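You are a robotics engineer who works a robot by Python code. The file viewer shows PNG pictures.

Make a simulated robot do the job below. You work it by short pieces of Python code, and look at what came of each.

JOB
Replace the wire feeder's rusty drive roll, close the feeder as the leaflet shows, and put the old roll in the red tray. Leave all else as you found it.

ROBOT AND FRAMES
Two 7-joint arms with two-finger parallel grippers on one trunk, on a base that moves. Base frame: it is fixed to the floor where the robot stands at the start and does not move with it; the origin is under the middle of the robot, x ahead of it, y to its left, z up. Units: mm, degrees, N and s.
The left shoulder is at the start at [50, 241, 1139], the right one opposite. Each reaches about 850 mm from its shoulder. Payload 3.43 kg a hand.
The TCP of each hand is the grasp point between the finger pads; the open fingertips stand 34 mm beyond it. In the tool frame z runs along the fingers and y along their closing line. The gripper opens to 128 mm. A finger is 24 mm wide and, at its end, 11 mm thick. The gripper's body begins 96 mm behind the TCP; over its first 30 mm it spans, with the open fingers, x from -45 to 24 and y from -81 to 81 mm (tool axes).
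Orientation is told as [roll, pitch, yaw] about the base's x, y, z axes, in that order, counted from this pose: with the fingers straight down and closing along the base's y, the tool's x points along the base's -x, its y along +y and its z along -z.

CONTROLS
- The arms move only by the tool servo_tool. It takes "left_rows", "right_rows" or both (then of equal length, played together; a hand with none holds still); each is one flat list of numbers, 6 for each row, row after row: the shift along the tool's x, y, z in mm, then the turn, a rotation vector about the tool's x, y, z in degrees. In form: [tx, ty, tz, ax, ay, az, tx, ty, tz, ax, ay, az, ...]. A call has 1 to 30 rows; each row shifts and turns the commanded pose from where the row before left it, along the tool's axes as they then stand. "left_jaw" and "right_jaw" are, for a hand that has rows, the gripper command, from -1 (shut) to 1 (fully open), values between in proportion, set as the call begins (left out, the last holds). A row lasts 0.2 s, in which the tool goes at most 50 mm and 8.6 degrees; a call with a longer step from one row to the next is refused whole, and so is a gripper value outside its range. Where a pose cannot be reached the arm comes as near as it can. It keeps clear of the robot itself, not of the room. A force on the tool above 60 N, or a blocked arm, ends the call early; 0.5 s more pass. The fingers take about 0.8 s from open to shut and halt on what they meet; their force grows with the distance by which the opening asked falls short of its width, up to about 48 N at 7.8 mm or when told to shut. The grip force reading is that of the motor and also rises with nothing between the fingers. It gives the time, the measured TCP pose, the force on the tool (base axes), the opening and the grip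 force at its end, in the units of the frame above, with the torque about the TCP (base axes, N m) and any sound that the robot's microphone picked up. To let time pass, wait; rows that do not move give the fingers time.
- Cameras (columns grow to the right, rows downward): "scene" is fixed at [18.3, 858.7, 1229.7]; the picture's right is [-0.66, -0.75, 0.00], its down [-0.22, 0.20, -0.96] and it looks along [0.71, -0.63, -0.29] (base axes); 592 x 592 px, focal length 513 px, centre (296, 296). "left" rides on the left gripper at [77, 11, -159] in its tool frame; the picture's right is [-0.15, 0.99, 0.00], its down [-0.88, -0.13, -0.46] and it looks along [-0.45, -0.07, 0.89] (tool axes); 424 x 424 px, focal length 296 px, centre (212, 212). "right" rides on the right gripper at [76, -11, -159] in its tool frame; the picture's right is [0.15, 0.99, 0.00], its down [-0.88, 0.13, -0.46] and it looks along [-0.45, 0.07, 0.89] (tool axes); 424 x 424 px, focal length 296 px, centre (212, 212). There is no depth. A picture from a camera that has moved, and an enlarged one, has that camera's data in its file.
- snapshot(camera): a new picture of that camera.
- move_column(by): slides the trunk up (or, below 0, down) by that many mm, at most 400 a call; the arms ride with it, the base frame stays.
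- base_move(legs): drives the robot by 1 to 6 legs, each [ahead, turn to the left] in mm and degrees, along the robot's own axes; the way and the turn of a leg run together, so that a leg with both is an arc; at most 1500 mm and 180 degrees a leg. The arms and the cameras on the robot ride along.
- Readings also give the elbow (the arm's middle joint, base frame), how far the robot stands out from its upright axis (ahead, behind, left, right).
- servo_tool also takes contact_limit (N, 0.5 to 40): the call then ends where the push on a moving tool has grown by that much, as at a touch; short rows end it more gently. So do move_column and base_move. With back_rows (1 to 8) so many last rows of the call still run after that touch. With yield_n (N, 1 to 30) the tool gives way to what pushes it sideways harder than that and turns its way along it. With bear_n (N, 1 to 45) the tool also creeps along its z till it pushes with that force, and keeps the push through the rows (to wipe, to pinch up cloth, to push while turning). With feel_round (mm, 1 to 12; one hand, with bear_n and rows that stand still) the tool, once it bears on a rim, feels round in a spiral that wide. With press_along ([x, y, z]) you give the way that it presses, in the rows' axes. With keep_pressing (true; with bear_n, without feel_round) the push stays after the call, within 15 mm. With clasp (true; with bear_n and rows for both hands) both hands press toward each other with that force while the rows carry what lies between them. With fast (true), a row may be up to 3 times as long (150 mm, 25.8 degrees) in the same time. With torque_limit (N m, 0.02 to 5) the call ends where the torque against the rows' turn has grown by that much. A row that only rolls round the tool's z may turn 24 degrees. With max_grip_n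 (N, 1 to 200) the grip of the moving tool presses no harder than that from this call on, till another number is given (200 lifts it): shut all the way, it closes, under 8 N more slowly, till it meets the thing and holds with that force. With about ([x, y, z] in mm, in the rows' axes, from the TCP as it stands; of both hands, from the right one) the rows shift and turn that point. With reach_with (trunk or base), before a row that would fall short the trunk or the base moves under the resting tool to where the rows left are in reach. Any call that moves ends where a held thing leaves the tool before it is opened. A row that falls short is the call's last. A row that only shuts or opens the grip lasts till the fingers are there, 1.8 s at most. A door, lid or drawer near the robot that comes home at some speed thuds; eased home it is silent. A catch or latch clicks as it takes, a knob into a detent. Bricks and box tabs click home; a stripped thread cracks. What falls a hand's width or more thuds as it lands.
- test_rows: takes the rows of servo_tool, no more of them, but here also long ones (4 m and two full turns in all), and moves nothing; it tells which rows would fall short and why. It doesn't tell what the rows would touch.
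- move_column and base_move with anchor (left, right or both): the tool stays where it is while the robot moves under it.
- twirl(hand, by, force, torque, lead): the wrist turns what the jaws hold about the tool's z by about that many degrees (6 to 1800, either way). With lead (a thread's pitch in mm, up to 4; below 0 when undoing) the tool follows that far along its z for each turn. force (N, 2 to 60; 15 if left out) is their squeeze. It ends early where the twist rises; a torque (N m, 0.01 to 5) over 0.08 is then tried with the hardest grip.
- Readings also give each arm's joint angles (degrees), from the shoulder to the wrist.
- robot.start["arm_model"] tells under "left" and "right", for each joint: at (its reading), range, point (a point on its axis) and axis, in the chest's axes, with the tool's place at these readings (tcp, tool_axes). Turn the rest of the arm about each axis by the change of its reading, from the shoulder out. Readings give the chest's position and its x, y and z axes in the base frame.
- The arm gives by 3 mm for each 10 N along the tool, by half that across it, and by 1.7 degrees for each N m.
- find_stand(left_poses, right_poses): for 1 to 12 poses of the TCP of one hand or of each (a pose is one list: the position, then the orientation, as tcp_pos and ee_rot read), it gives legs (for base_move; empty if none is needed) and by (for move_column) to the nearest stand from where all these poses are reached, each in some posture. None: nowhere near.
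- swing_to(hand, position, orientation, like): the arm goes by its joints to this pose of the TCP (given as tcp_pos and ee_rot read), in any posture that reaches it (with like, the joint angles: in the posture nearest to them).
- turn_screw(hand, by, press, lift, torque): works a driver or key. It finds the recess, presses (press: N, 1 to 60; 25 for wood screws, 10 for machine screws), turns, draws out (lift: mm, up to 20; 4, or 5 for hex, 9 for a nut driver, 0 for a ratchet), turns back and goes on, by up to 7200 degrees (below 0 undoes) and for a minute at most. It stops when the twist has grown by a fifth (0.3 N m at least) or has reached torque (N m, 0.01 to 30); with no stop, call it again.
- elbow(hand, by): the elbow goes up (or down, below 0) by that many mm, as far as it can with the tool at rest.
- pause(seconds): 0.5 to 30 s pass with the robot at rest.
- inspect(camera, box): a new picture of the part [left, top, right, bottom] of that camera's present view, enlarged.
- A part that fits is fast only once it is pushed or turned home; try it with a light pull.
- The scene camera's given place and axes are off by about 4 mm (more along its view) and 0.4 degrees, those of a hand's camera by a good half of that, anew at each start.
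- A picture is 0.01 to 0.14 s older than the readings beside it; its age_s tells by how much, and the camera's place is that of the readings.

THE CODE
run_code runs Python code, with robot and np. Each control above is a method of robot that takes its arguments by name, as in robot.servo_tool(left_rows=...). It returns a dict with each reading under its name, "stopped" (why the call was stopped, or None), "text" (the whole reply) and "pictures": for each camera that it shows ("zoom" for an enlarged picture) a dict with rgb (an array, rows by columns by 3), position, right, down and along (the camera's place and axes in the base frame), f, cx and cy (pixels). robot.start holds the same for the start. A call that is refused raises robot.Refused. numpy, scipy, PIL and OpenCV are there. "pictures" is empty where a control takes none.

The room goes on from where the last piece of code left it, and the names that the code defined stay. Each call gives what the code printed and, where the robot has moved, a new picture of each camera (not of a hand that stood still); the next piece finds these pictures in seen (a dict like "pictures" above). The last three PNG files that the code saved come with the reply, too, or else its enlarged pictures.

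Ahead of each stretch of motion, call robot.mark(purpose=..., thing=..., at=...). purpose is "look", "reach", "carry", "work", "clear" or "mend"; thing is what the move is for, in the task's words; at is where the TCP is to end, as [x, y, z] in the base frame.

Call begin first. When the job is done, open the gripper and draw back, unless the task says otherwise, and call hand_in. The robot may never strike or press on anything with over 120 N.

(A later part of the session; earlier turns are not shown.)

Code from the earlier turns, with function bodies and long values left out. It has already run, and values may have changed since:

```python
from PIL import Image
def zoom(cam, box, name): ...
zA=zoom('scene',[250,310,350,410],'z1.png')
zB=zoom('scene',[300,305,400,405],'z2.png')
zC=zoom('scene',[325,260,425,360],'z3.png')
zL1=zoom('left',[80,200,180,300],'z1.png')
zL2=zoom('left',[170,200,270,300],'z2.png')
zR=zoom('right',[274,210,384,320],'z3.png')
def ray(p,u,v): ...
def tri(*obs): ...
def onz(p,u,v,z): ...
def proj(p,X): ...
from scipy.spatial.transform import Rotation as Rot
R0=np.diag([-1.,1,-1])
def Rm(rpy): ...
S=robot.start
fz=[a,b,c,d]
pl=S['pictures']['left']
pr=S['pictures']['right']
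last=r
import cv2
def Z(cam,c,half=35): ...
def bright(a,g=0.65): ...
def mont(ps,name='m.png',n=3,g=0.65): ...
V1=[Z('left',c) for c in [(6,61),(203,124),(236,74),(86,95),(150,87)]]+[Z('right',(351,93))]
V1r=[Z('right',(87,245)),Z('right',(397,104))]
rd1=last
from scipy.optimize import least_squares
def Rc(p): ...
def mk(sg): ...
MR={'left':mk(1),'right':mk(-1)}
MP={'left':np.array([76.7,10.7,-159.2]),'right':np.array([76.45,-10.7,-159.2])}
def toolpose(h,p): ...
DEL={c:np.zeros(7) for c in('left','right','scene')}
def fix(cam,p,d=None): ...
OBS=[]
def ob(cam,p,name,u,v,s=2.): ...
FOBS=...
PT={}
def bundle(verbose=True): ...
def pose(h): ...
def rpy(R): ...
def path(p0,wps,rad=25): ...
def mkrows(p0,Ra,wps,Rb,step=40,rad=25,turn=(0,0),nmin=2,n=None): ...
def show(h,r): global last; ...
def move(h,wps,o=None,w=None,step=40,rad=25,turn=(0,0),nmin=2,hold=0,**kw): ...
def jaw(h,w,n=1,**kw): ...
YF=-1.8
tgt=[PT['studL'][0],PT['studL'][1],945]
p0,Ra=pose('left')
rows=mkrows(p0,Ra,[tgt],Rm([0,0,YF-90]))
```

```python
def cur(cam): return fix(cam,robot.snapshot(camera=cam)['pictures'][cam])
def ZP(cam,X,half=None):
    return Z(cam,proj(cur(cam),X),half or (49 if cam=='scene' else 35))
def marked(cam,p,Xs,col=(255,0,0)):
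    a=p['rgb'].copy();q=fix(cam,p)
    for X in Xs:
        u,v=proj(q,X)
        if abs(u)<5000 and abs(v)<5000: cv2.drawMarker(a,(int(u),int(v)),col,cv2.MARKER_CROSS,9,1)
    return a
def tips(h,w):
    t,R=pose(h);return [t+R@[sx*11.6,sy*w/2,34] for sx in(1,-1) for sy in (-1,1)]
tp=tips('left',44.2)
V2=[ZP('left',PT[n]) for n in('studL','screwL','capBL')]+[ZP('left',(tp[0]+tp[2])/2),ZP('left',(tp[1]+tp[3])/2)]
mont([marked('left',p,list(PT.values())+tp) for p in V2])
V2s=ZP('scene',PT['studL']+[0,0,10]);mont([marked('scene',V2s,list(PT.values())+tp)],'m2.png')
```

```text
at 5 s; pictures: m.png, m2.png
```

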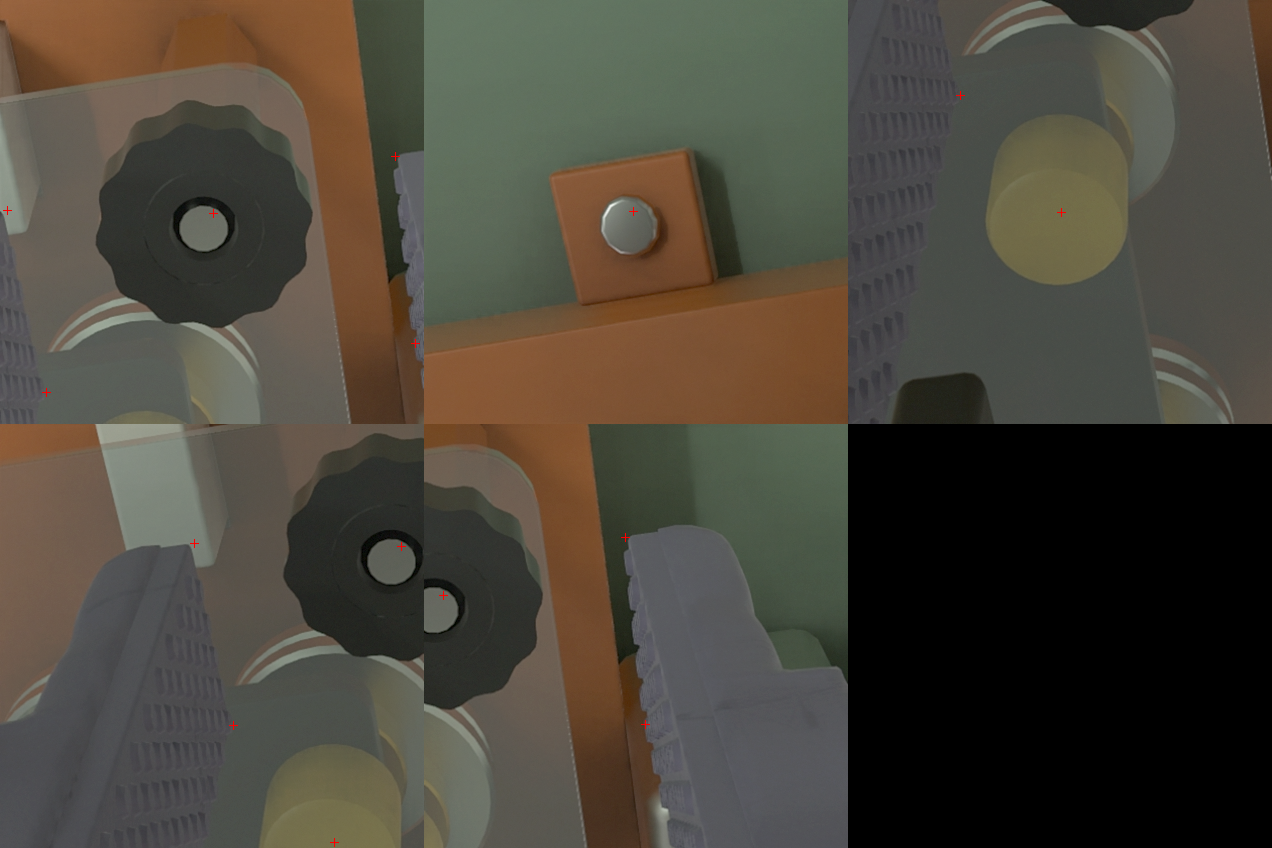

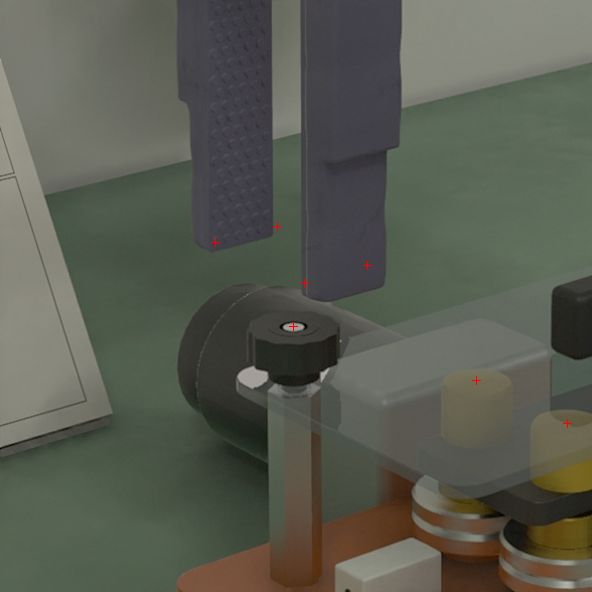

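```python
ob('left',V2[0],'studL',203.5,228.5);ob('left',V2[1],'screwL',205,226);ob('left',V2[2],'capBL',208,227,3)
FOBS+=[('left',V2[3],(1,-1),191,121,44.2),('left',V2[3],(-1,-1),230,300,44.2),('left',V2[4],(1,1),205,112,44.2)]
tL,RL=pose('left')
SOBS=[(V2s,tL,RL,(1,1),213,251,44.2),(V2s,tL,RL,(-1,1),273,236,44.2),(V2s,tL,RL,(1,-1),303,294,44.2)]
def bundle(verbose=True):
    names=sorted({o[2] for o in OBS});cams=['left','right','scene']
    for n in names:
        if n not in PT: PT[n]=tri(*[(fix(o[0],o[1]),o[3],o[4]) for o in OBS if o[2]==n])[0]
    x0=np.concatenate([DEL[c] for c in cams]+[[12,34,0]]+[PT[n] for n in names])
    def res(x):
        D={c:x[7*i:7*i+7] for i,c in enumerate(cams)};w,zt,e=x[21:24];P={n:x[24+3*i:27+3*i] for i,n in enumerate(names)}
        r=[(proj(fix(c,p,D[c]),P[n])-[u,v])/s for c,p,n,u,v,s in OBS]
        for c,p,(sx,sy),u,v,op in FOBS:
            t,R=toolpose(c,p);r.append((proj(fix(c,p,D[c]),t+R@[sx*w,sy*(op/2+e),zt])-[u,v])/2)
        for p,t,R,(sx,sy),u,v,op in SOBS:
            r.append((proj(fix('scene',p,D['scene']),t+R@[sx*w,sy*(op/2+e),zt])-[u,v])/2)
        for c in cams: r.append(D[c]/(np.array([4,4,8,.4,.4,.4,.3]) if c=='scene' else np.array([2.5,2.5,4,.3,.3,.3,.3])))
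        r.append(np.array([(w-12)/.5,(zt-34)/.5,e/.4]))
        return np.concatenate(r)
    s=least_squares(res,x0);x=s.x;sd=np.sqrt(np.diag(np.linalg.inv(s.jac.T@s.jac)))
    for i,c in enumerate(cams): DEL[c]=x[7*i:7*i+7];print(c,DEL[c],sd[7*i:7*i+7])
    print('finger',x[21:24],'cost',s.cost)
    for i,n in enumerate(names): PT[n]=x[24+3*i:27+3*i];print(n,PT[n],sd[24+3*i:27+3*i])
    if verbose:
        print([(i,o[0][0],o[2],np.round(s.fun[2*i:2*i+2]*o[5],1).tolist()) for i,o in enumerate(OBS) if np.abs(s.fun[2*i:2*i+2]).max()>1.3])
        print(s.fun[2*len(OBS):2*(len(OBS)+len(FOBS)+len(SOBS))]*2)
bundle()
print(last['text'])
```

```text
left [ 2.43 -1.81 -1.4   0.09 -0.01 -0.08 -0.19] [0.4  0.44 1.06 0.1  0.09 0.08 0.26]
right [-1.9  -0.88 -1.21 -0.01 -0.14  0.01 -0.05] [0.99 0.76 1.02 0.19 0.24 0.12 0.29]
scene [ 2.22 -1.57  2.65  0.22  0.22 -0.19  0.03] [2.52 3.16 4.23 0.19 0.15 0.2  0.29]
finger [11.64 34.01  0.69] cost 9.232380341577779
capBL [673.9 258.6 867.3] [0.38 0.54 1.12]
capBR [672.01 186.18 865.88] [0.66 0.97 1.78]
capFL [632.34 259.86 866.27] [0.54 0.55 1.14]
capFR [630.45 187.51 866.32] [0.58 0.7  1.22]
new [ 948.21 -277.54  796.13] [2.85 2.39 3.21]
screwL [655.94 359.48 791.51] [0.34 0.31 0.99]
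screwR [647.74  86.05 791.92] [1.11 1.06 1.71]
studL [694.53 313.54 892.83] [0.23 0.28 0.83]
studR [610.18 131.7  891.96] [0.49 0.6  1.01]
[]
[ 0.47  1.24 -0.5  -1.42  0.5  -0.89 -0.58  0.98  0.97 -1.05  0.77 -0.93 -0.49 -0.13 -0.43  0.49  0.04 -0.68 -0.03  0.86  0.05  1.88 -2.09  0.29
  0.48 -0.88 -0.52 -0.2 ]
time: 5.2
left_tcp_pos: [694.2, 315.6, 944.9]
left_ee_rot: [0.3, 0.2, -92.2]
left_ft_force: [0.1, 0.3, -1.1]
left_torque: [-0.01, 0.02, 0.04]
left_width: 44.2
left_finger_force: 0.0
left_joint angles: [-48.6, 120.7, 46.7, 112.7, 105.9, -77.0, -48.6]
left_elbow: [467.0, 501.7, 1244.8]
right_tcp_pos: [714.5, -91.0, 1058.5]
right_ee_rot: [0.2, 0.0, 0.4]
right_ft_force: [-0.6, 0.1, -0.3]
right_torque: [-0.02, 0.0, -0.04]
right_width: 128.1
right_finger_force: 0.1
right_joint angles: [109.4, 27.4, -86.5, 96.5, -71.3, 100.1, -108.8]
right_elbow: [606.4, -364.9, 1236.0]
left joints allow a turn about the tool's z of: [120.0, -230.0]
trunk travel left (down, up): [-311.0, 91.0]
robot x, y, heading: [285.2, 2.0, 0.4]
stands out: [479.0, 280.0, 573.0, 425.0]
chest position: [284.5, 1.1, 1141.0]
chest axes: [[1.0, 0.0068, 0.0], [-0.0068, 1.0, 0.0], [0.0, 0.0, 1.0]]
at 5 s; pictures: none, as the robot has not moved
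```

```python
t,R=toolpose('right',V1r[0]);print(t,rpy(R))
t,R=pose('right');print(t,rpy(R))
for h,p in [('left',pl),('right',pr),('left',V1[0])]:
    t,R=toolpose(h,p);print(t,rpy(R))
def FK(h,r):
    m=S['arm_model'][h];q=np.array(r[h+'_joint angles'])-m['at'];p=np.array(m['tcp']);R=np.array(m['tool_axes']).T
    for i in range(6,-1,-1):
        Q=Rot.from_rotvec(np.radians(q[i])*np.array(m['axis'][i])).as_matrix();c=np.array(m['point'][i]);p=c+Q@(p-c);R=Q@R
    C=np.array(r['chest axes']).T
    return np.array(r['chest position'])+C@p,rpy(C@R)
for r_ in (S,rd1,last):
    print(FK('left',r_),FK('right',r_))
```

```text
[ 715.37  -89.3  1057.27] [0.02 0.33 0.34]
[ 715.86  -88.78 1058.3 ] [0.05 0.08 0.37]
[ 434.35  313.8  1052.41] [ 0.02 -0.09  0.04]
[ 430.5   -93.31 1058.26] [-0.07 -0.06 -0.  ]
[ 716.94  318.35 1052.16] [-0.04  0.34  0.5 ]
(array([ 434.08,  314.28, 1053.21]), array([-0.1 , -0.  ,  0.16])) (array([ 430.04,  -94.85, 1058.53]), array([-0.05,  0.07,  0.02]))
(array([ 716.82,  320.49, 1052.6 ]), array([0.01, 0.16, 0.48])) (array([ 715.44,  -88.88, 1057.76]), array([0.02, 0.3 , 0.33]))
(array([696.13, 315.46, 946.18]), array([  0.3 ,   0.18, -92.08])) (array([ 715.47,  -89.49, 1059.57]), array([-0.02, -0.06,  0.48]))
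at 5 s; pictures: none, as the robot has not moved
```

```python
robot.mark(purpose='reach',thing='rear cover nut',at=[694.5,313.5,916])
move('left',[[694.5,313.5,916]],[0,0,YF-90],step=15,contact_limit=8)
tp=tips('left',44.2)
V3=[ZP('left',PT[n]) for n in('studL','screwL')];V3s=ZP('scene',PT['studL'])
mont([marked('left',p,list(PT.values())+tp) for p in V3]+[marked('scene',V3s,list(PT.values())+tp)])
```

```text
t=6.9 left pos [693.75 312.96 915.97] rpy [  0.01  -0.13 -91.56] F [-0.3, -0.6, -0.8] T [0.0, 0.05, 0.02] w 44.2 g 0.1 | stop: None ["left joints allow a turn about the tool's z of: [120.0, -230.0]"]
at 7 s; pictures: scene, left, m.png
```

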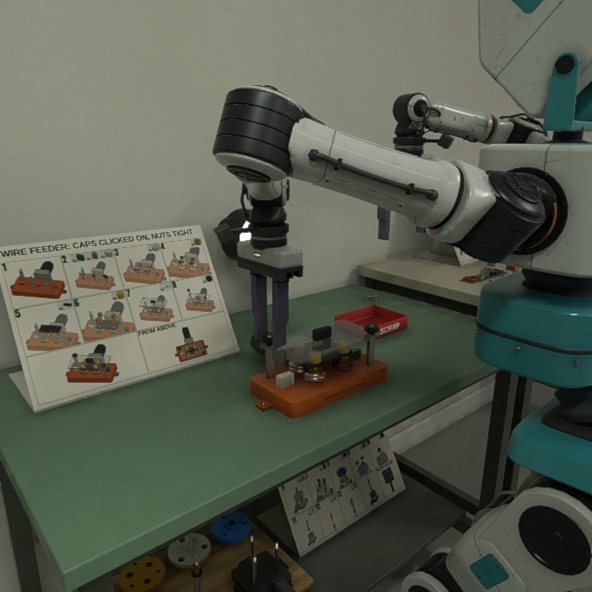

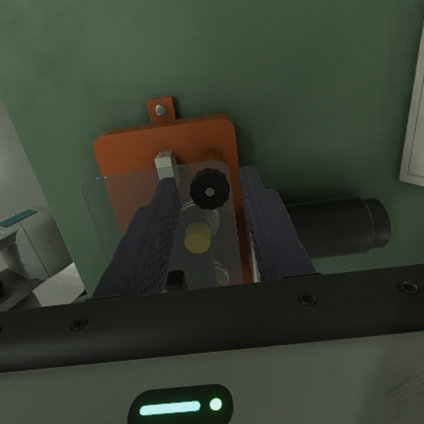

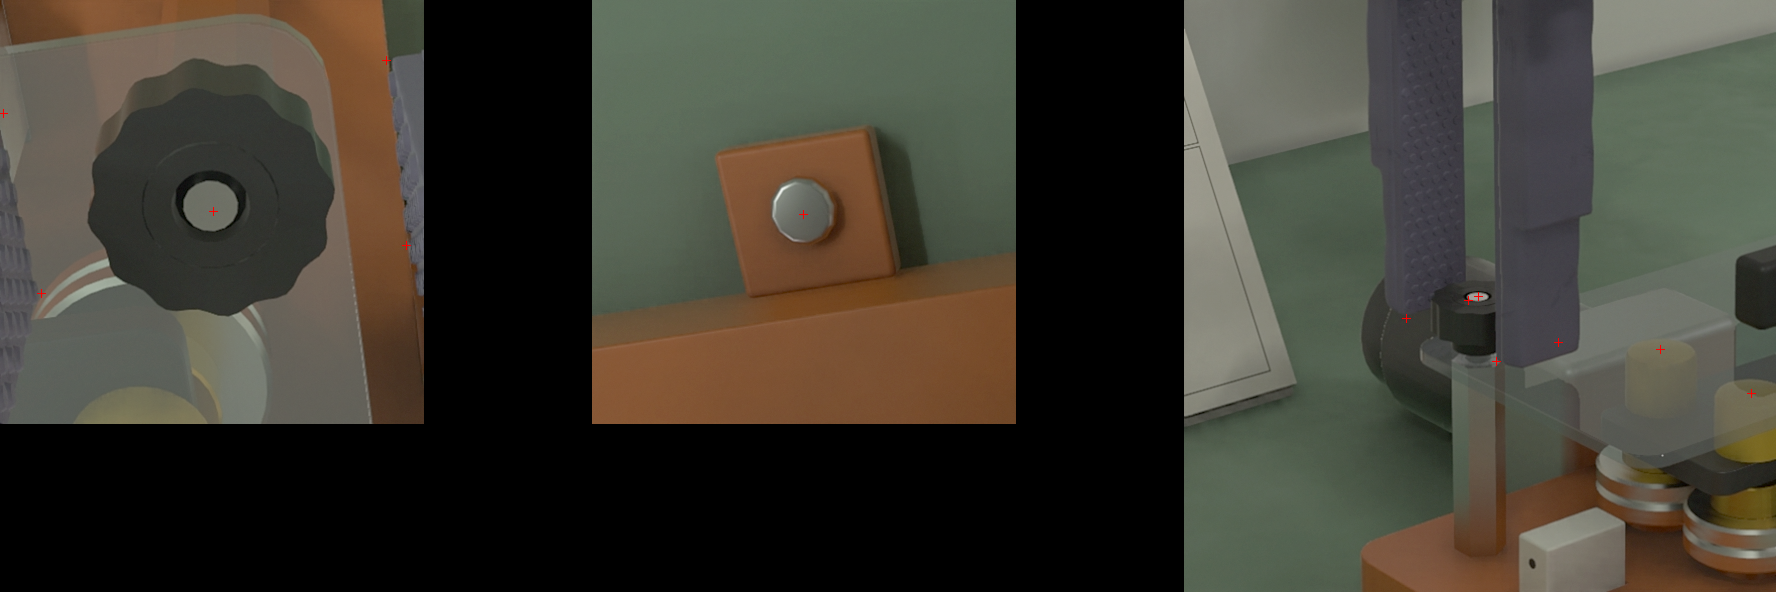

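```python
robot.mark(purpose='work',thing='rear cover nut',at=[694.5,313.5,930])
r=robot.twirl(hand='left',by=-360,force=20,torque=1.2,lead=-1.25)
show('left',r);print(last['left_joint angles'])
V4=[ZP('left',PT[n]) for n in('studL',)];V4s=ZP('scene',PT['studL'])
mont([marked('left',p,list(PT.values())) for p in V4]+[marked('scene',V4s,list(PT.values()))])
```

```text
t=19.9 left pos [693.12 314.01 920.4 ] rpy [-0.37  0.13 88.5 ] F [0.2, -0.1, 0.4] T [0.01, 0.02, 0.01] w 42.1 g 0.0 | stop: None ['fingers rolled: -360.0', 'strokes: 3']
[-36.5, 134.6, 21.6, 113.5, 116.7, -57.0, 126.4]
at 20 s; pictures: scene, left, m.png
```

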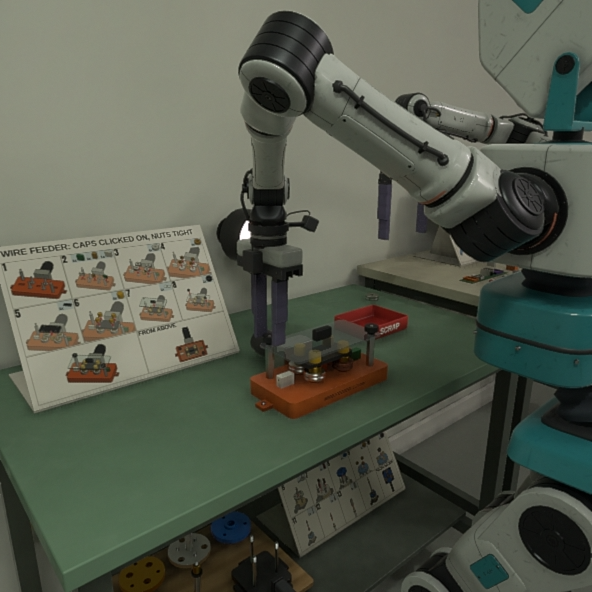

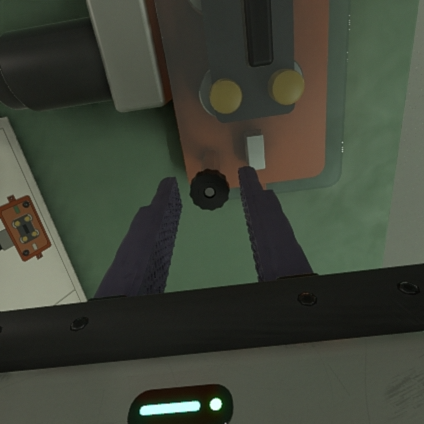

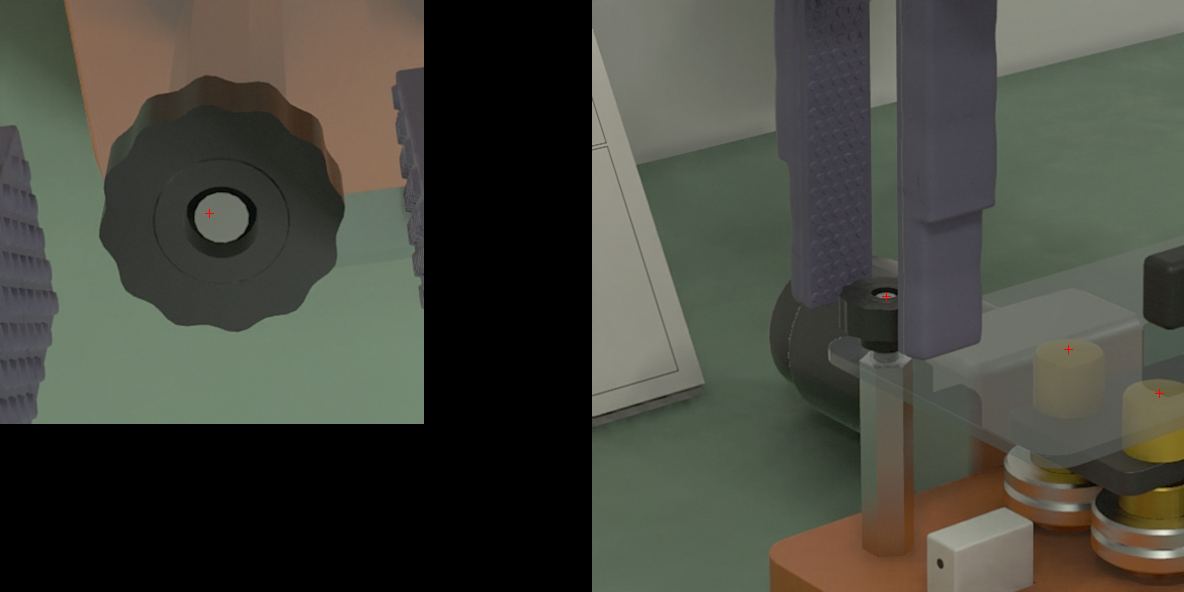

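```python
V4+=[ZP('left',PT[n]) for n in('capBL','capFL')]+[Z('left',(259,40))]
mont([marked('left',p,list(PT.values())) for p in V4[1:]])
mont([cv2.resize(p['rgb'][240:400,190:410],None,fx=3,fy=3,interpolation=cv2.INTER_CUBIC)[:, 90:570] for p in (V3s,V4s)],'m2.png',g=.5)
print(last['text'])
```

```text
time: 19.9
left_tcp_pos: [692.6, 315.4, 916.7]
left_ee_rot: [-0.3, 0.1, 88.5]
left_ft_force: [0.2, -0.1, 0.4]
left_mean force: [-0.23, -0.12, -1.86]
left_torque: [0.01, 0.02, 0.01]
left_width: 42.1
left_finger_force: 0.0
left_joint angles: [-36.5, 134.6, 21.6, 113.5, 116.7, -57.0, 126.4]
left_elbow: [474.9, 460.8, 1308.4]
right_tcp_pos: [714.5, -91.0, 1058.5]
right_ee_rot: [0.2, 0.0, 0.4]
right_ft_force: [0.3, -0.5, -0.2]
right_mean force: [0.12, -0.02, 0.03]
right_torque: [-0.02, 0.02, 0.02]
right_width: 128.1
right_finger_force: 0.0
right_joint angles: [109.4, 27.4, -86.5, 96.5, -71.3, 100.1, -108.7]
right_elbow: [606.4, -364.9, 1236.0]
trunk travel left (down, up): [-311.0, 90.0]
robot x, y, heading: [285.2, 2.0, 0.4]
stands out: [477.0, 280.0, 531.0, 426.0]
chest position: [284.5, 1.0, 1141.1]
chest axes: [[1.0, 0.0068, 0.0], [-0.0068, 1.0, 0.0], [0.0, 0.0, 1.0]]
fingers rolled: -360.0
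strokes: 3
at 20 s; pictures: m.png, m2.png
```

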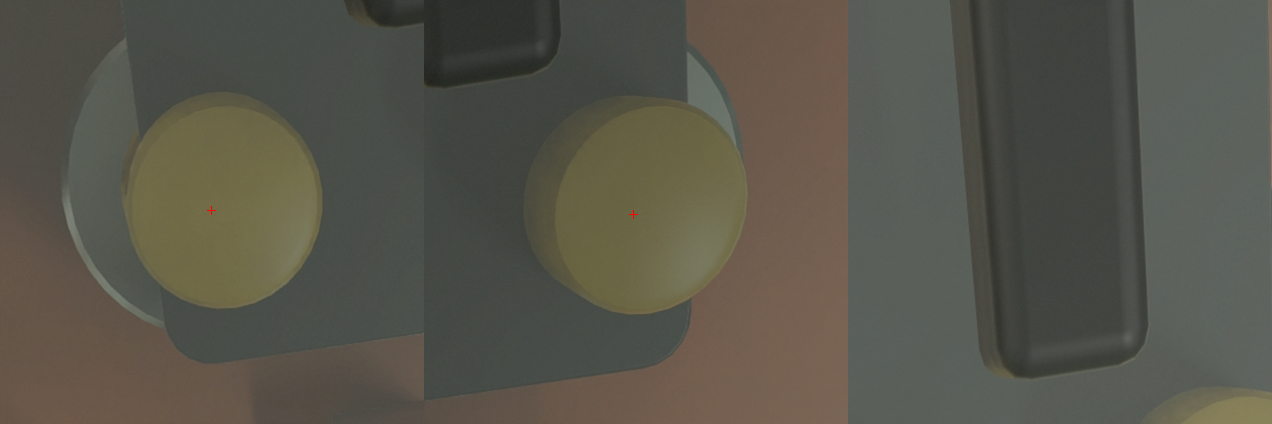

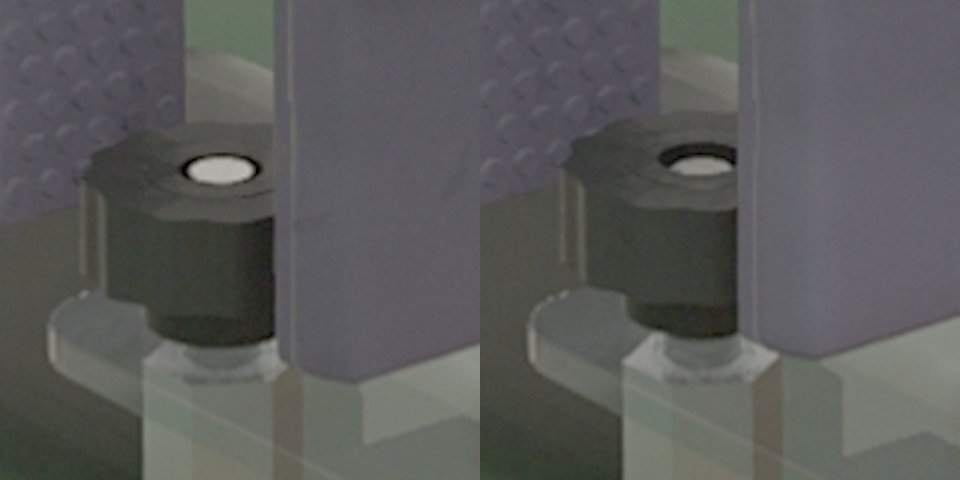

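```python
def vid(p): return tuple(np.round(p['position'],1))
ob('left',V3[0],'studL',210.5,206);ob('left',V3[1],'screwL',211,210)
ob('left',V4[0],'studL',221.5,217.5);ob('left',V4[1],'capBL',224.5,205,3);ob('left',V4[2],'capFL',226,207,3)
SOBS=[('left',V2[0],V2s,(1,1),213,251,44.2),('left',V2[0],V2s,(-1,1),273,236,44.2),('left',V2[0],V2s,(1,-1),303,294,44.2),
      ('left',V3[0],V3s,(1,-1),313,360,44.2),('left',V3[0],V3s,(1,1),222,314,44.2),
      ('left',V4[0],V4s,(-1,1),307,352,42.1),('left',V4[0],V4s,(-1,-1),219,307,42.1)]
VD={}
def vfix(h,p,e):
    # apply pose error e (shift, rotvec about the TCP) to a hand picture
    t,R=toolpose(h,p);Q=Rot.from_rotvec(np.radians(e[3:])).as_matrix();q=dict(p)
    q['position']=t+e[:3]+Q@(np.array(p['position'])-t)
    for k in('right','down','along'): q[k]=Q@p[k]
    return q
SG=np.array([.8,.8,.8,.08,.08,.08]);FG=np.array([11.6,34,.6])
def bundle(verbose=True):
    global FG
    names=sorted({o[2] for o in OBS});cams=['left','right','scene'];views=list(dict.fromkeys(vid(o[1]) for o in OBS if o[0]!='scene'))
    for n in names:
        if n not in PT: PT[n]=tri(*[(fix(o[0],o[1]),o[3],o[4]) for o in OBS if o[2]==n])[0]
    k0=24+3*len(names)
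    x0=np.concatenate([DEL[c] for c in cams]+[FG]+[PT[n] for n in names]+[VD.get(v,np.zeros(6)) for v in views])
    def res(x):
        D={c:x[7*i:7*i+7] for i,c in enumerate(cams)};w,zt,e=x[21:24];P={n:x[24+3*i:27+3*i] for i,n in enumerate(names)}
        E={v:x[k0+6*i:k0+6*i+6] for i,v in enumerate(views)}
        r=[(proj(fix(c,p if c=='scene' else vfix(c,p,E[vid(p)]),D[c]),P[n])-[u,v])/(s*.6) for c,p,n,u,v,s in OBS]
        for c,p,(sx,sy),u,v,op in FOBS:
            t,R=toolpose(c,p);r.append((proj(fix(c,p,D[c]),t+R@[sx*w,sy*(op/2+e),zt])-[u,v])/1.5)
        for h,ph,p,(sx,sy),u,v,op in SOBS:
            t,R=toolpose(h,vfix(h,ph,E[vid(ph)]))
            r.append((proj(fix('scene',p,D['scene']),t+R@[sx*w,sy*(op/2+e),zt])-[u,v])/1.5)
        for c in cams: r.append(D[c]/(np.array([4,4,8,.4,.4,.4,.2]) if c=='scene' else np.array([2.5,2.5,4,.3,.3,.3,.2])))
        r.append(np.array([(w-12)/.5,(zt-34)/.3,e/.4]));r+=[E[v]/SG for v in views]
        return np.concatenate(r)
    s=least_squares(res,x0,max_nfev=6);x=s.x;sd=np.sqrt(np.diag(np.linalg.inv(s.jac.T@s.jac)))
    for i,c in enumerate(cams): DEL[c]=x[7*i:7*i+7];print(c,DEL[c],sd[7*i:7*i+7])
    FG=x[21:24];print('finger',FG,'cost',s.cost)
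    for i,n in enumerate(names): PT[n]=x[24+3*i:27+3*i];print(n,PT[n],sd[24+3*i:27+3*i])
    for i,v in enumerate(views): VD[v]=x[k0+6*i:k0+6*i+6];print(np.array(v),VD[v])
    if verbose:
        print([(i,o[0][0],o[2],np.round(s.fun[2*i:2*i+2]*o[5]*.6,1).tolist()) for i,o in enumerate(OBS) if np.abs(s.fun[2*i:2*i+2]).max()>1.5])
        print(s.fun[2*len(OBS):2*(len(OBS)+len(FOBS)+len(SOBS))]*1.5)
bundle()
for p in (V2[0],V3[0],V4[0]):
    t,R=toolpose('left',vfix('left',p,VD[vid(p)]));print(t,rpy(R),'stud in tool',R.T@(PT['studL']-t))
```

```text
left [ 2.57 -1.83 -0.69  0.1  -0.05 -0.03 -0.09] [0.41 0.45 0.75 0.11 0.11 0.08 0.19]
right [-1.99 -0.95 -0.82 -0.02 -0.12  0.03 -0.02] [0.99 0.71 0.74 0.19 0.25 0.1  0.2 ]
scene [ 2.   -2.46  4.31  0.15  0.23 -0.33  0.02] [2.31 2.98 3.36 0.18 0.13 0.15 0.2 ]
finger [11.59 34.    0.56] cost 17.191470760369906
capBL [673.46 258.58 866.76] [0.43 0.43 0.73]
capBR [671.49 186.39 865.99] [0.59 0.75 1.19]
capFL [631.99 259.78 866.34] [0.45 0.44 0.73]
capFR [630.03 187.9  866.72] [0.55 0.63 0.9 ]
new [ 948.22 -277.44  795.61] [2.82 2.6  2.89]
screwL [655.78 359.41 791.45] [0.45 0.46 0.77]
screwR [647.82  85.94 791.97] [1.21 1.01 1.69]
studL [694.11 313.74 892.86] [0.4  0.39 0.61]
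studR [609.74 132.37 892.47] [0.56 0.69 0.83]
[ 357.4  324.4 1211.5] [ 0.19  0.33  0.49  0.   -0.01  0.03]
[ 641.1  328.5 1211.8] [-0.66  0.02  0.27 -0.02  0.01 -0.  ]
[ 353.9 -103.8 1217.4] [ 0.19 -0.04  0.12  0.   -0.01 -0.01]
[ 639.9 -100.5 1216.9] [-0.15 -0.07 -0.03 -0.    0.01  0.01]
[ 708.9  390.  1106. ] [-0.42  0.12 -0.33  0.03 -0.03 -0.02]
[ 706.5  389.7 1075. ] [-0.15 -0.28  0.62 -0.01  0.02  0.01]
[ 679.4  238.  1079.7] [ 1.    0.02 -1.23  0.01 -0.01 -0.01]
[]
[ 0.41  1.48 -0.55 -1.52  0.5  -0.82 -0.47  0.72  0.15 -0.6   0.1  -0.61  0.25 -0.8   0.47 -0.19  0.2  -0.64  0.33  0.78 -0.55  1.58 -1.9   0.46
  0.53 -0.53 -0.81  0.26  0.97 -0.54  0.03  0.69 -0.51 -0.96 -0.19  0.65]
[695.66 314.44 946.14] [  0.27   0.24 -92.14] stud in tool [-0.98 -1.77 53.28]
[693.6  312.67 916.6 ] [ -0.01  -0.14 -91.55] stud in tool [ 1.13  0.49 23.74]
[694.12 314.03 919.17] [-0.38  0.12 88.49] stud in tool [ 0.24  0.17 26.31]
at 20 s; pictures: none, as the robot has not moved
```

```python
r=robot.twirl(hand='left',by=-1800,force=15,lead=-1.25)
show('left',r);print(last['left_joint angles'],last['left_tcp_pos'])
V5=[ZP('left',PT[n]) for n in('studL',)];V5s=ZP('scene',PT['studL'])
mont([marked('left',p,list(PT.values())) for p in V5]+[marked('scene',V5s,list(PT.values()))])
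```

```text
t=67.1 left pos [692.92 314.78 928.  ] rpy [  0.1    0.06 120.6 ] F [-0.3, -0.4, -0.3] T [0.01, -0.03, 0.0] w 27.1 g 12.0 | stop: it has come off its thread and is still held ['fingers rolled: -1110.0', 'strokes: 7', 'stopped: it has come off its thread and is still held']
[-34.4, 137.4, 18.9, 112.9, 120.9, -56.0, 155.9] [693.8, 314.2, 926.1]
at 67 s; pictures: scene, left, m.png
```

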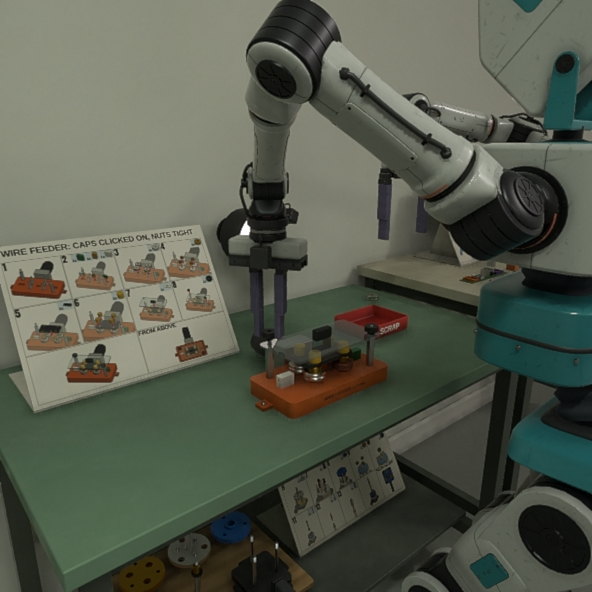

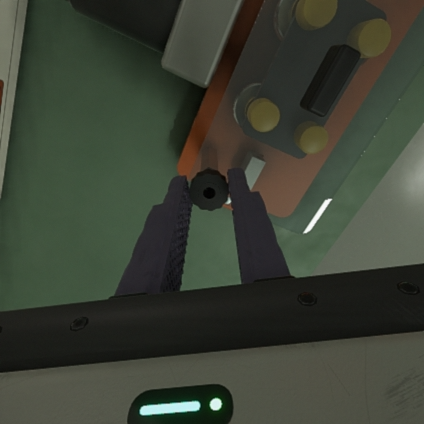

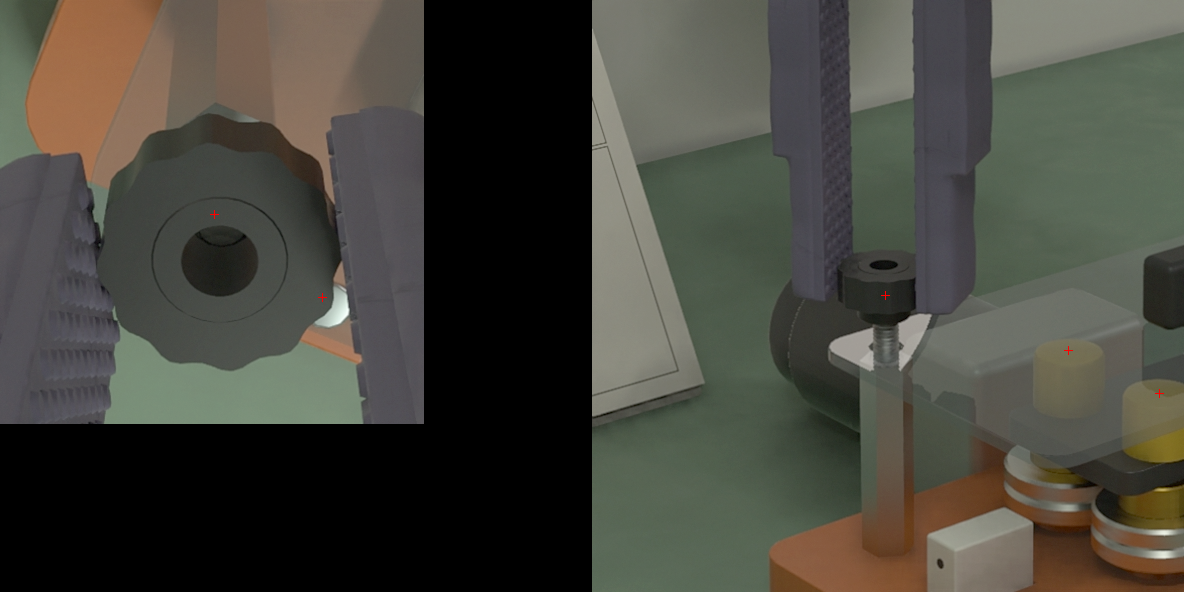

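```python
N1=[775,345]
robot.mark(purpose='carry',thing='rear cover nut',at=N1+[821])
t,R=pose('left')
move('left',[t+[0,0,32],N1+[955],N1+[830]],[0,0,60],step=35,rad=20,turn=(15,10))
move('left',[N1+[815]],step=3,contact_limit=3)
print(last['left_tcp_pos'])
a=ZP('left',N1+[795]);b=ZP('scene',N1+[795]);mont([a,b])
```

```text
t=69.6 left pos [775.2  345.48 829.74] rpy [ 0.38  0.22 59.99] F [-0.2, 0.5, 0.4] T [0.02, 0.03, 0.0] w 26.8 g 45.2 | stop: None ["left joints allow a turn about the tool's z of: [260.0, -90.0]"]
t=71.2 left pos [774.78 344.99 821.59] rpy [ 0.45  0.33 60.09] F [-0.4, -0.2, 0.4] T [0.02, 0.03, 0.0] w 26.8 g 44.8 | stop: stopped in row 6 (left hand): the force on the tool changed by as much as was asked; the commanded pose now lies on the row's line, as far along as the tool got ["left joints allow a turn about the tool's z of: [260.0, -90.0]", "stopped in row 6 (left hand): the force on the tool changed by as much as was asked; the commanded pose now lies on the row's line, as far along as the tool got"]
[775.1, 345.3, 821.0]
at 71 s; pictures: scene, left, m.png
```

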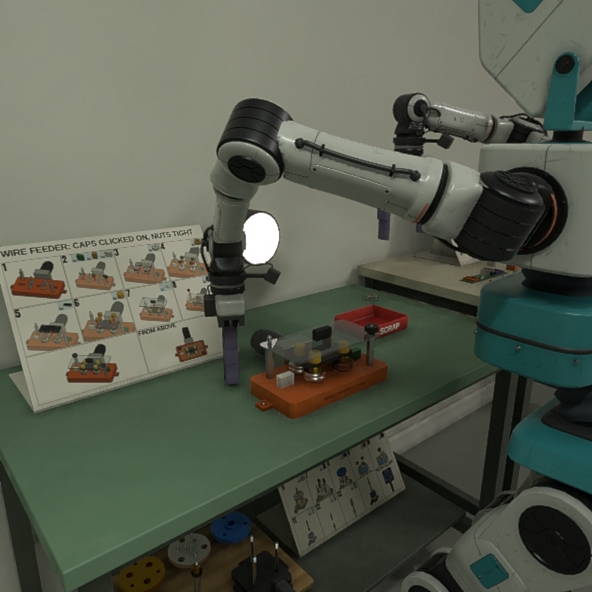

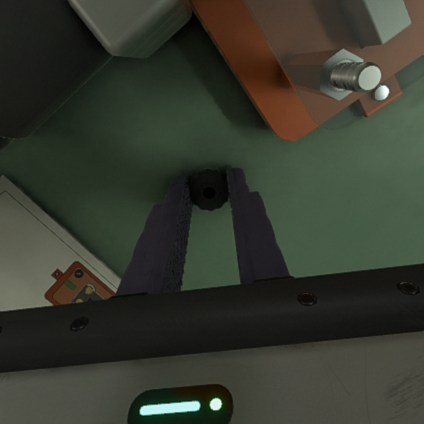

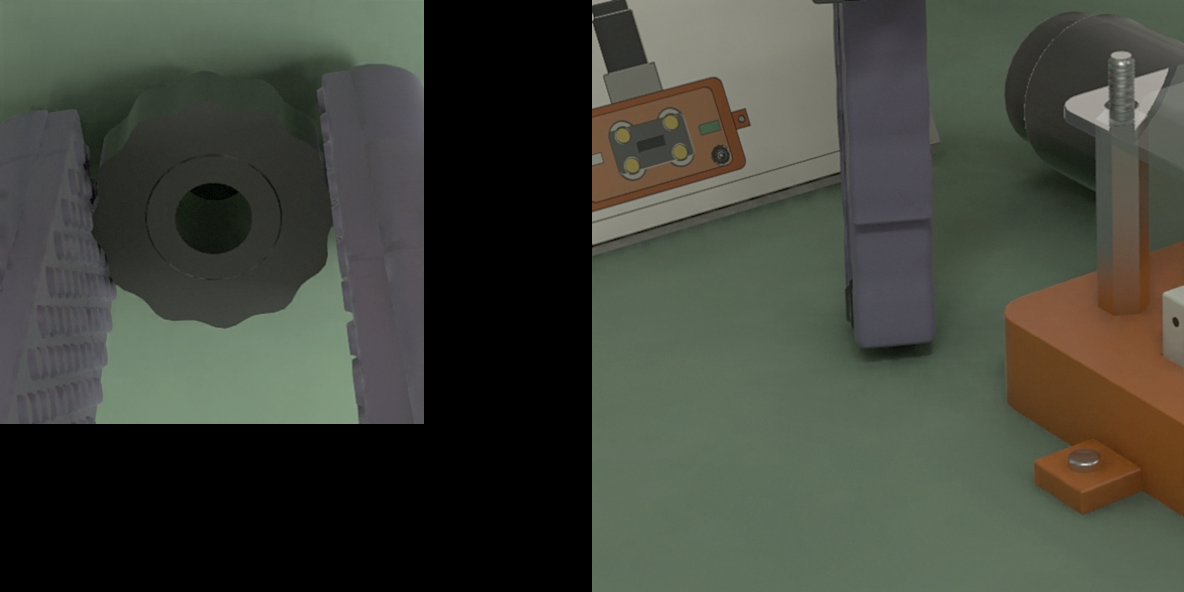

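```python
HN=a  # nut as held
V6=[ZP('left',PT[n]) for n in('studL','screwL')]
robot.mark(purpose='clear',thing='rear cover nut',at=N1+[821])
jaw('left',42)
robot.mark(purpose='reach',thing='front cover nut',at=[609.7,132.4,915])
sR=PT['studR'][:2].tolist()
move('left',[N1+[958],sR+[958],sR+[934]],[0,0,-20],step=40,rad=25,turn=(20,5))
print(last['left_tcp_pos'],last['left_joint angles'])
V7=[ZP('left',PT[n]) for n in('studR','screwR','capFR','capBR')];V7s=ZP('scene',PT['studR'])
mont([marked('left',p,list(PT.values())) for p in V6+V7])
mont([marked('scene',V7s,list(PT.values())+tips('left',43))],'m2.png')
```

```text
t=72.0 left pos [774.75 345.08 821.58] rpy [ 0.45  0.33 60.1 ] F [-0.3, -0.6, 0.2] T [-0.02, 0.02, 0.0] w 41.6 g 0.1 | stop: None ["left joints allow a turn about the tool's z of: [260.0, -90.0]"]
t=75.3 left pos [609.13 133.24 929.99] rpy [  0.4   -0.19 -20.12] F [0.1, -0.2, -0.2] T [-0.02, -0.01, 0.0] w 41.6 g 0.0 | stop: None ["left joints allow a turn about the tool's z of: [230.0, -110.0]"]
[609.0, 132.8, 930.6] [-53.2, 146.9, 57.1, 129.4, 108.1, -64.0, 62.8]
at 75 s; pictures: scene, left, m.png, m2.png
```

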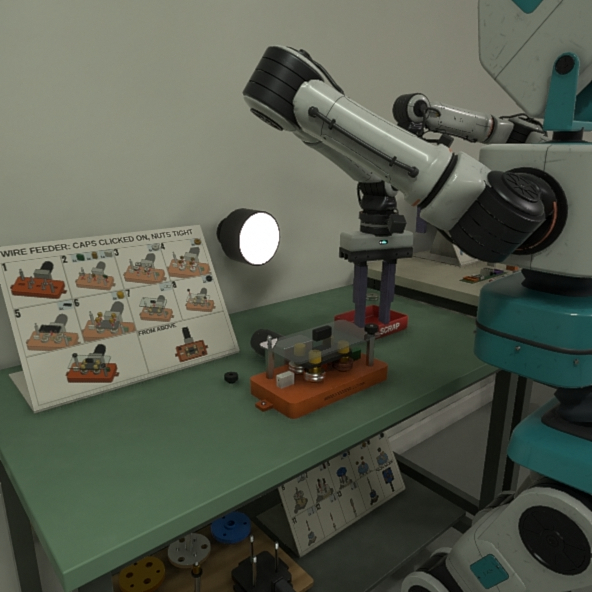

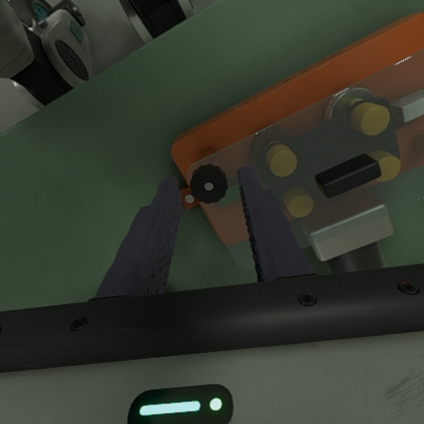

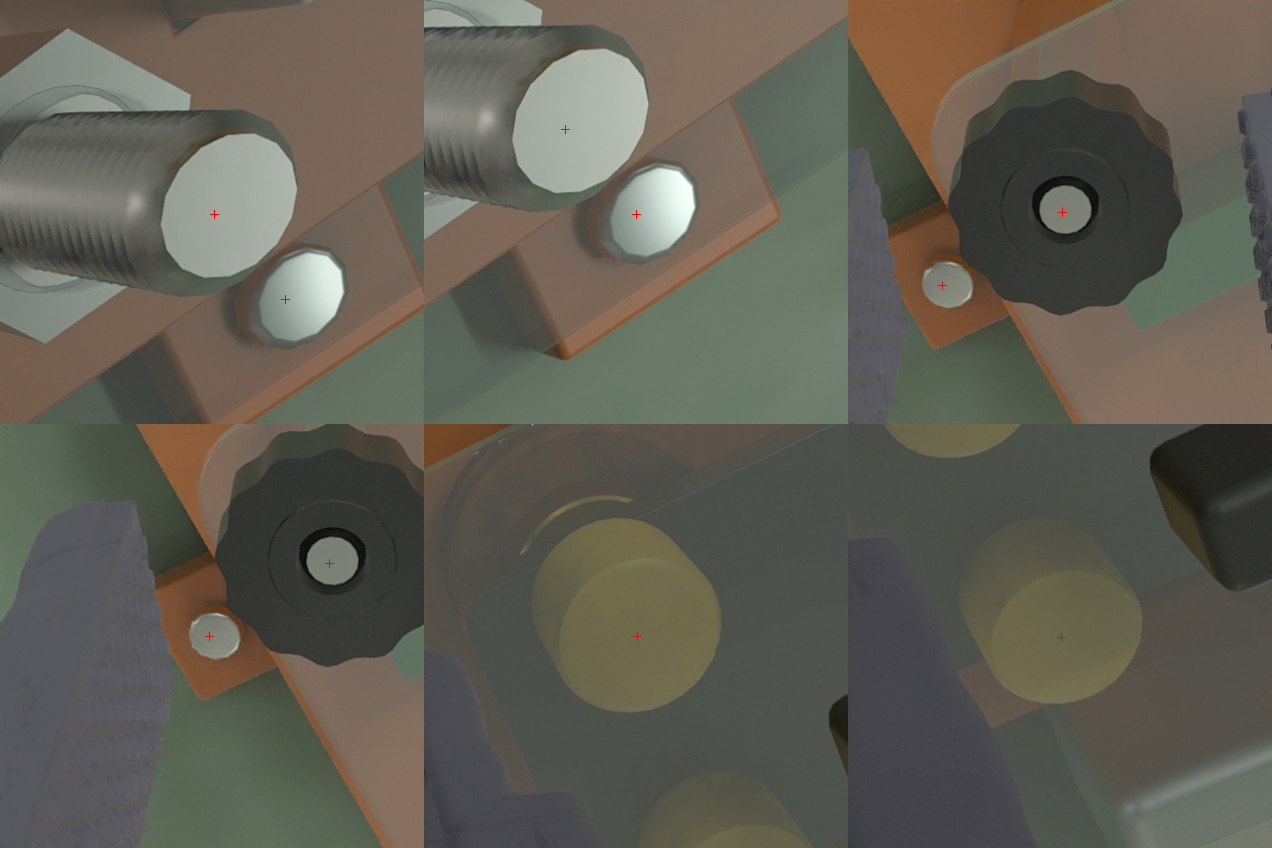

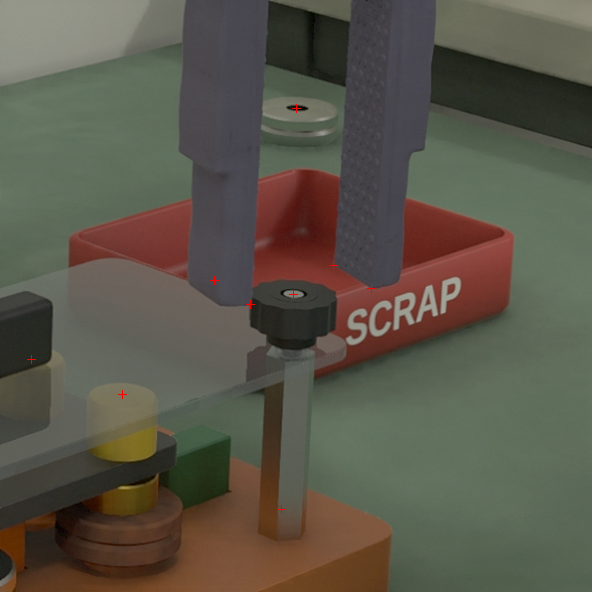

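```python
ob('left',V6[0],'studL',229,205);ob('left',V6[1],'screwL',228.5,211)
ob('left',V7[0],'studR',217.5,209.5);ob('left',V7[1],'screwR',214.5,212.5);ob('left',V7[2],'capFR',216,212,3);ob('left',V7[3],'capBR',219,213,3)
SOBS+=[('left',V7[0],V7s,(1,-1),371,288,41.6),('left',V7[0],V7s,(-1,-1),335,265,41.6)]
bundle()
def tpose(h,p):
    return toolpose(h,vfix(h,p,VD[vid(p)]))
t,R=tpose('left',V7[0]);print(t,rpy(R),'stud in tool',R.T@(PT['studR']-t))
print(last['text'])
print(robot.test_rows(left_rows=[0,0,15,0,0,0, 0,0,0,0,0,-100])['text'])
```

```text
left [ 2.96 -1.78 -0.48  0.12 -0.15 -0.07 -0.08] [0.3  0.36 0.68 0.09 0.08 0.08 0.18]
right [-2.11 -1.06 -0.7  -0.05 -0.09  0.04 -0.02] [0.88 0.61 0.72 0.16 0.22 0.1  0.2 ]
scene [ 2.09 -2.04  5.35  0.17  0.23 -0.34  0.03] [2.13 2.93 2.95 0.18 0.13 0.13 0.19]
finger [11.57 34.    0.52] cost 20.11187343983573
capBL [673.31 258.61 866.8 ] [0.36 0.37 0.68]
capBR [671.3  186.74 866.58] [0.48 0.47 0.83]
capFL [631.89 259.81 866.38] [0.39 0.37 0.67]
capFR [629.99 187.86 866.78] [0.44 0.45 0.73]
new [ 948.1  -277.03  795.98] [2.49 2.31 2.66]
screwL [655.45 359.43 791.9 ] [0.38 0.38 0.67]
screwR [648.08  86.22 791.88] [0.81 0.65 1.64]
studL [693.96 313.71 892.81] [0.33 0.34 0.57]
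studR [609.57 132.57 892.66] [0.45 0.49 0.66]
[ 357.4  324.4 1211.5] [ 0.25  0.57  0.54  0.03 -0.03  0.03]
[ 641.1  328.5 1211.8] [-0.76  0.19  0.21  0.01  0.02  0.  ]
[ 353.9 -103.8 1217.4] [ 0.19 -0.01  0.12  0.   -0.01 -0.01]
[ 639.9 -100.5 1216.9] [-0.07 -0.   -0.    0.    0.    0.  ]
[ 708.9  390.  1106. ] [-0.55  0.1  -0.31  0.03 -0.01 -0.01]
[ 706.5  389.7 1075. ] [-0.34 -0.28  0.68 -0.01  0.04  0.02]
[ 679.4  238.  1079.7] [ 0.86 -0.03 -1.19  0.01 -0.01 -0.02]
[728.8 284.  981.3] [ 0.47 -0.17 -0.32 -0.03 -0.04 -0.  ]
[ 539.9  168.8 1089. ] [-0.05 -0.25  0.21 -0.01  0.01  0.  ]
[]
[ 0.37  1.59 -0.57 -1.53  0.5  -0.83 -0.45  0.56  0.09 -0.75 -0.   -0.83  0.53 -0.62  0.78  0.01  0.22 -0.69  0.34  0.67 -0.79  1.75 -1.94  0.47
  0.48 -0.48 -0.88  0.21  0.92 -0.51  0.    0.77 -0.56 -0.94 -0.17  0.71  0.7   0.3  -0.95 -0.22]
[609.08 132.98 930.2 ] [  0.39  -0.19 -20.12] stud in tool [-0.48 -0.47 37.55]
time: 75.3
left_tcp_pos: [609.0, 132.8, 930.6]
left_ee_rot: [0.5, -0.3, -20.0]
left_ft_force: [0.1, -0.2, -0.2]
left_torque: [-0.02, -0.01, 0.0]
left_width: 41.6
left_finger_force: 0.0
left_joint angles: [-53.2, 146.9, 57.1, 129.4, 108.1, -64.0, 62.8]
left_elbow: [552.9, 400.1, 1290.2]
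right_tcp_pos: [714.5, -91.0, 1058.5]
right_ee_rot: [0.2, 0.0, 0.4]
right_ft_force: [-0.5, 0.4, -0.2]
right_torque: [0.01, -0.02, -0.01]
right_width: 128.1
right_finger_force: 0.1
right_joint angles: [109.4, 27.4, -86.5, 96.5, -71.3, 100.1, -108.7]
right_elbow: [606.4, -364.9, 1236.0]
left joints allow a turn about the tool's z of: [230.0, -110.0]
trunk travel left (down, up): [-312.0, 89.0]
robot x, y, heading: [285.2, 2.0, 0.4]
stands out: [475.0, 280.0, 466.0, 426.0]
chest position: [284.6, 0.8, 1139.9]
chest axes: [[1.0, 0.0068, 0.0], [-0.0068, 1.0, 0.0001], [0.0, -0.0001, 1.0]]
every row is in reach
at 75 s; pictures: scene
```

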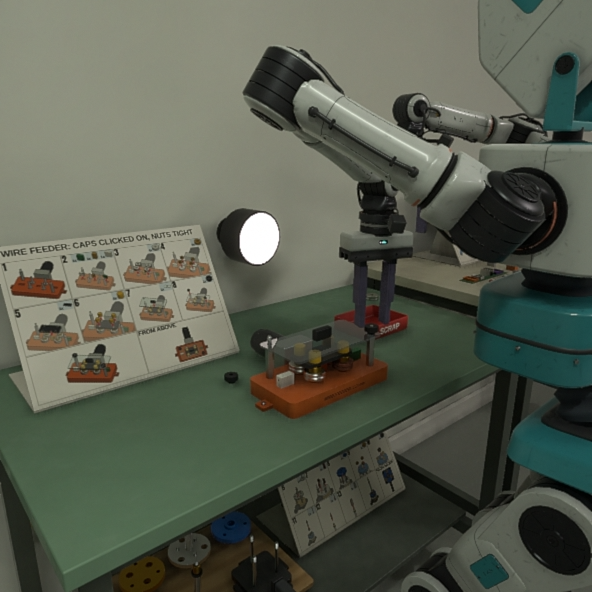

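```python
def rel(h,ds,o=None,**kw):
    t,R=pose(h);ds=np.atleast_2d(np.array(ds,float))
    return move(h,[t+d for d in ds],o,**kw)
rel('left',[0.4,-0.6,-14.2],step=8,contact_limit=6)
print(last['left_tcp_pos'])
b=ZP('scene',PT['studR']);a=ZP('left',PT['studR'])
t,R=pose('left')
if last['stopped'] is None and abs((t[2]+last['left_tcp_pos'][2])/2-916)<1.6:
    robot.mark(purpose='work',thing='front cover nut',at=[609.6,132.6,927])
    r=robot.twirl(hand='left',by=-1800,force=20,torque=1.2,lead=-1.25)
    show('left',r);print(last['left_joint angles'],last['left_tcp_pos'])
mont([a,b,ZP('left',PT['studR']),ZP('scene',PT['studR'])],n=2)
```

```text
t=76.3 left pos [608.9  132.02 916.79] rpy [  0.41  -0.27 -20.  ] F [0.1, 0.6, 0.6] T [0.0, -0.04, 0.01] w 41.6 g 0.1 | stop: None ["left joints allow a turn about the tool's z of: [230.0, -100.0]"]
[610.2, 132.7, 915.8]
t=138.9 left pos [608.41 131.52 927.06] rpy [-0.1  -0.77 60.28] F [0.5, 1.0, -0.1] T [-0.02, 0.01, 0.01] w 26.6 g 17.8 | stop: it has come off its thread and is still held ['fingers rolled: -1520.0', 'strokes: 9', 'stopped: it has come off its thread and is still held']
[-55.0, 146.7, 58.5, 129.2, 106.8, -65.3, 144.0] [609.2, 133.3, 926.7]
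at 139 s; pictures: scene, left, m.png
```

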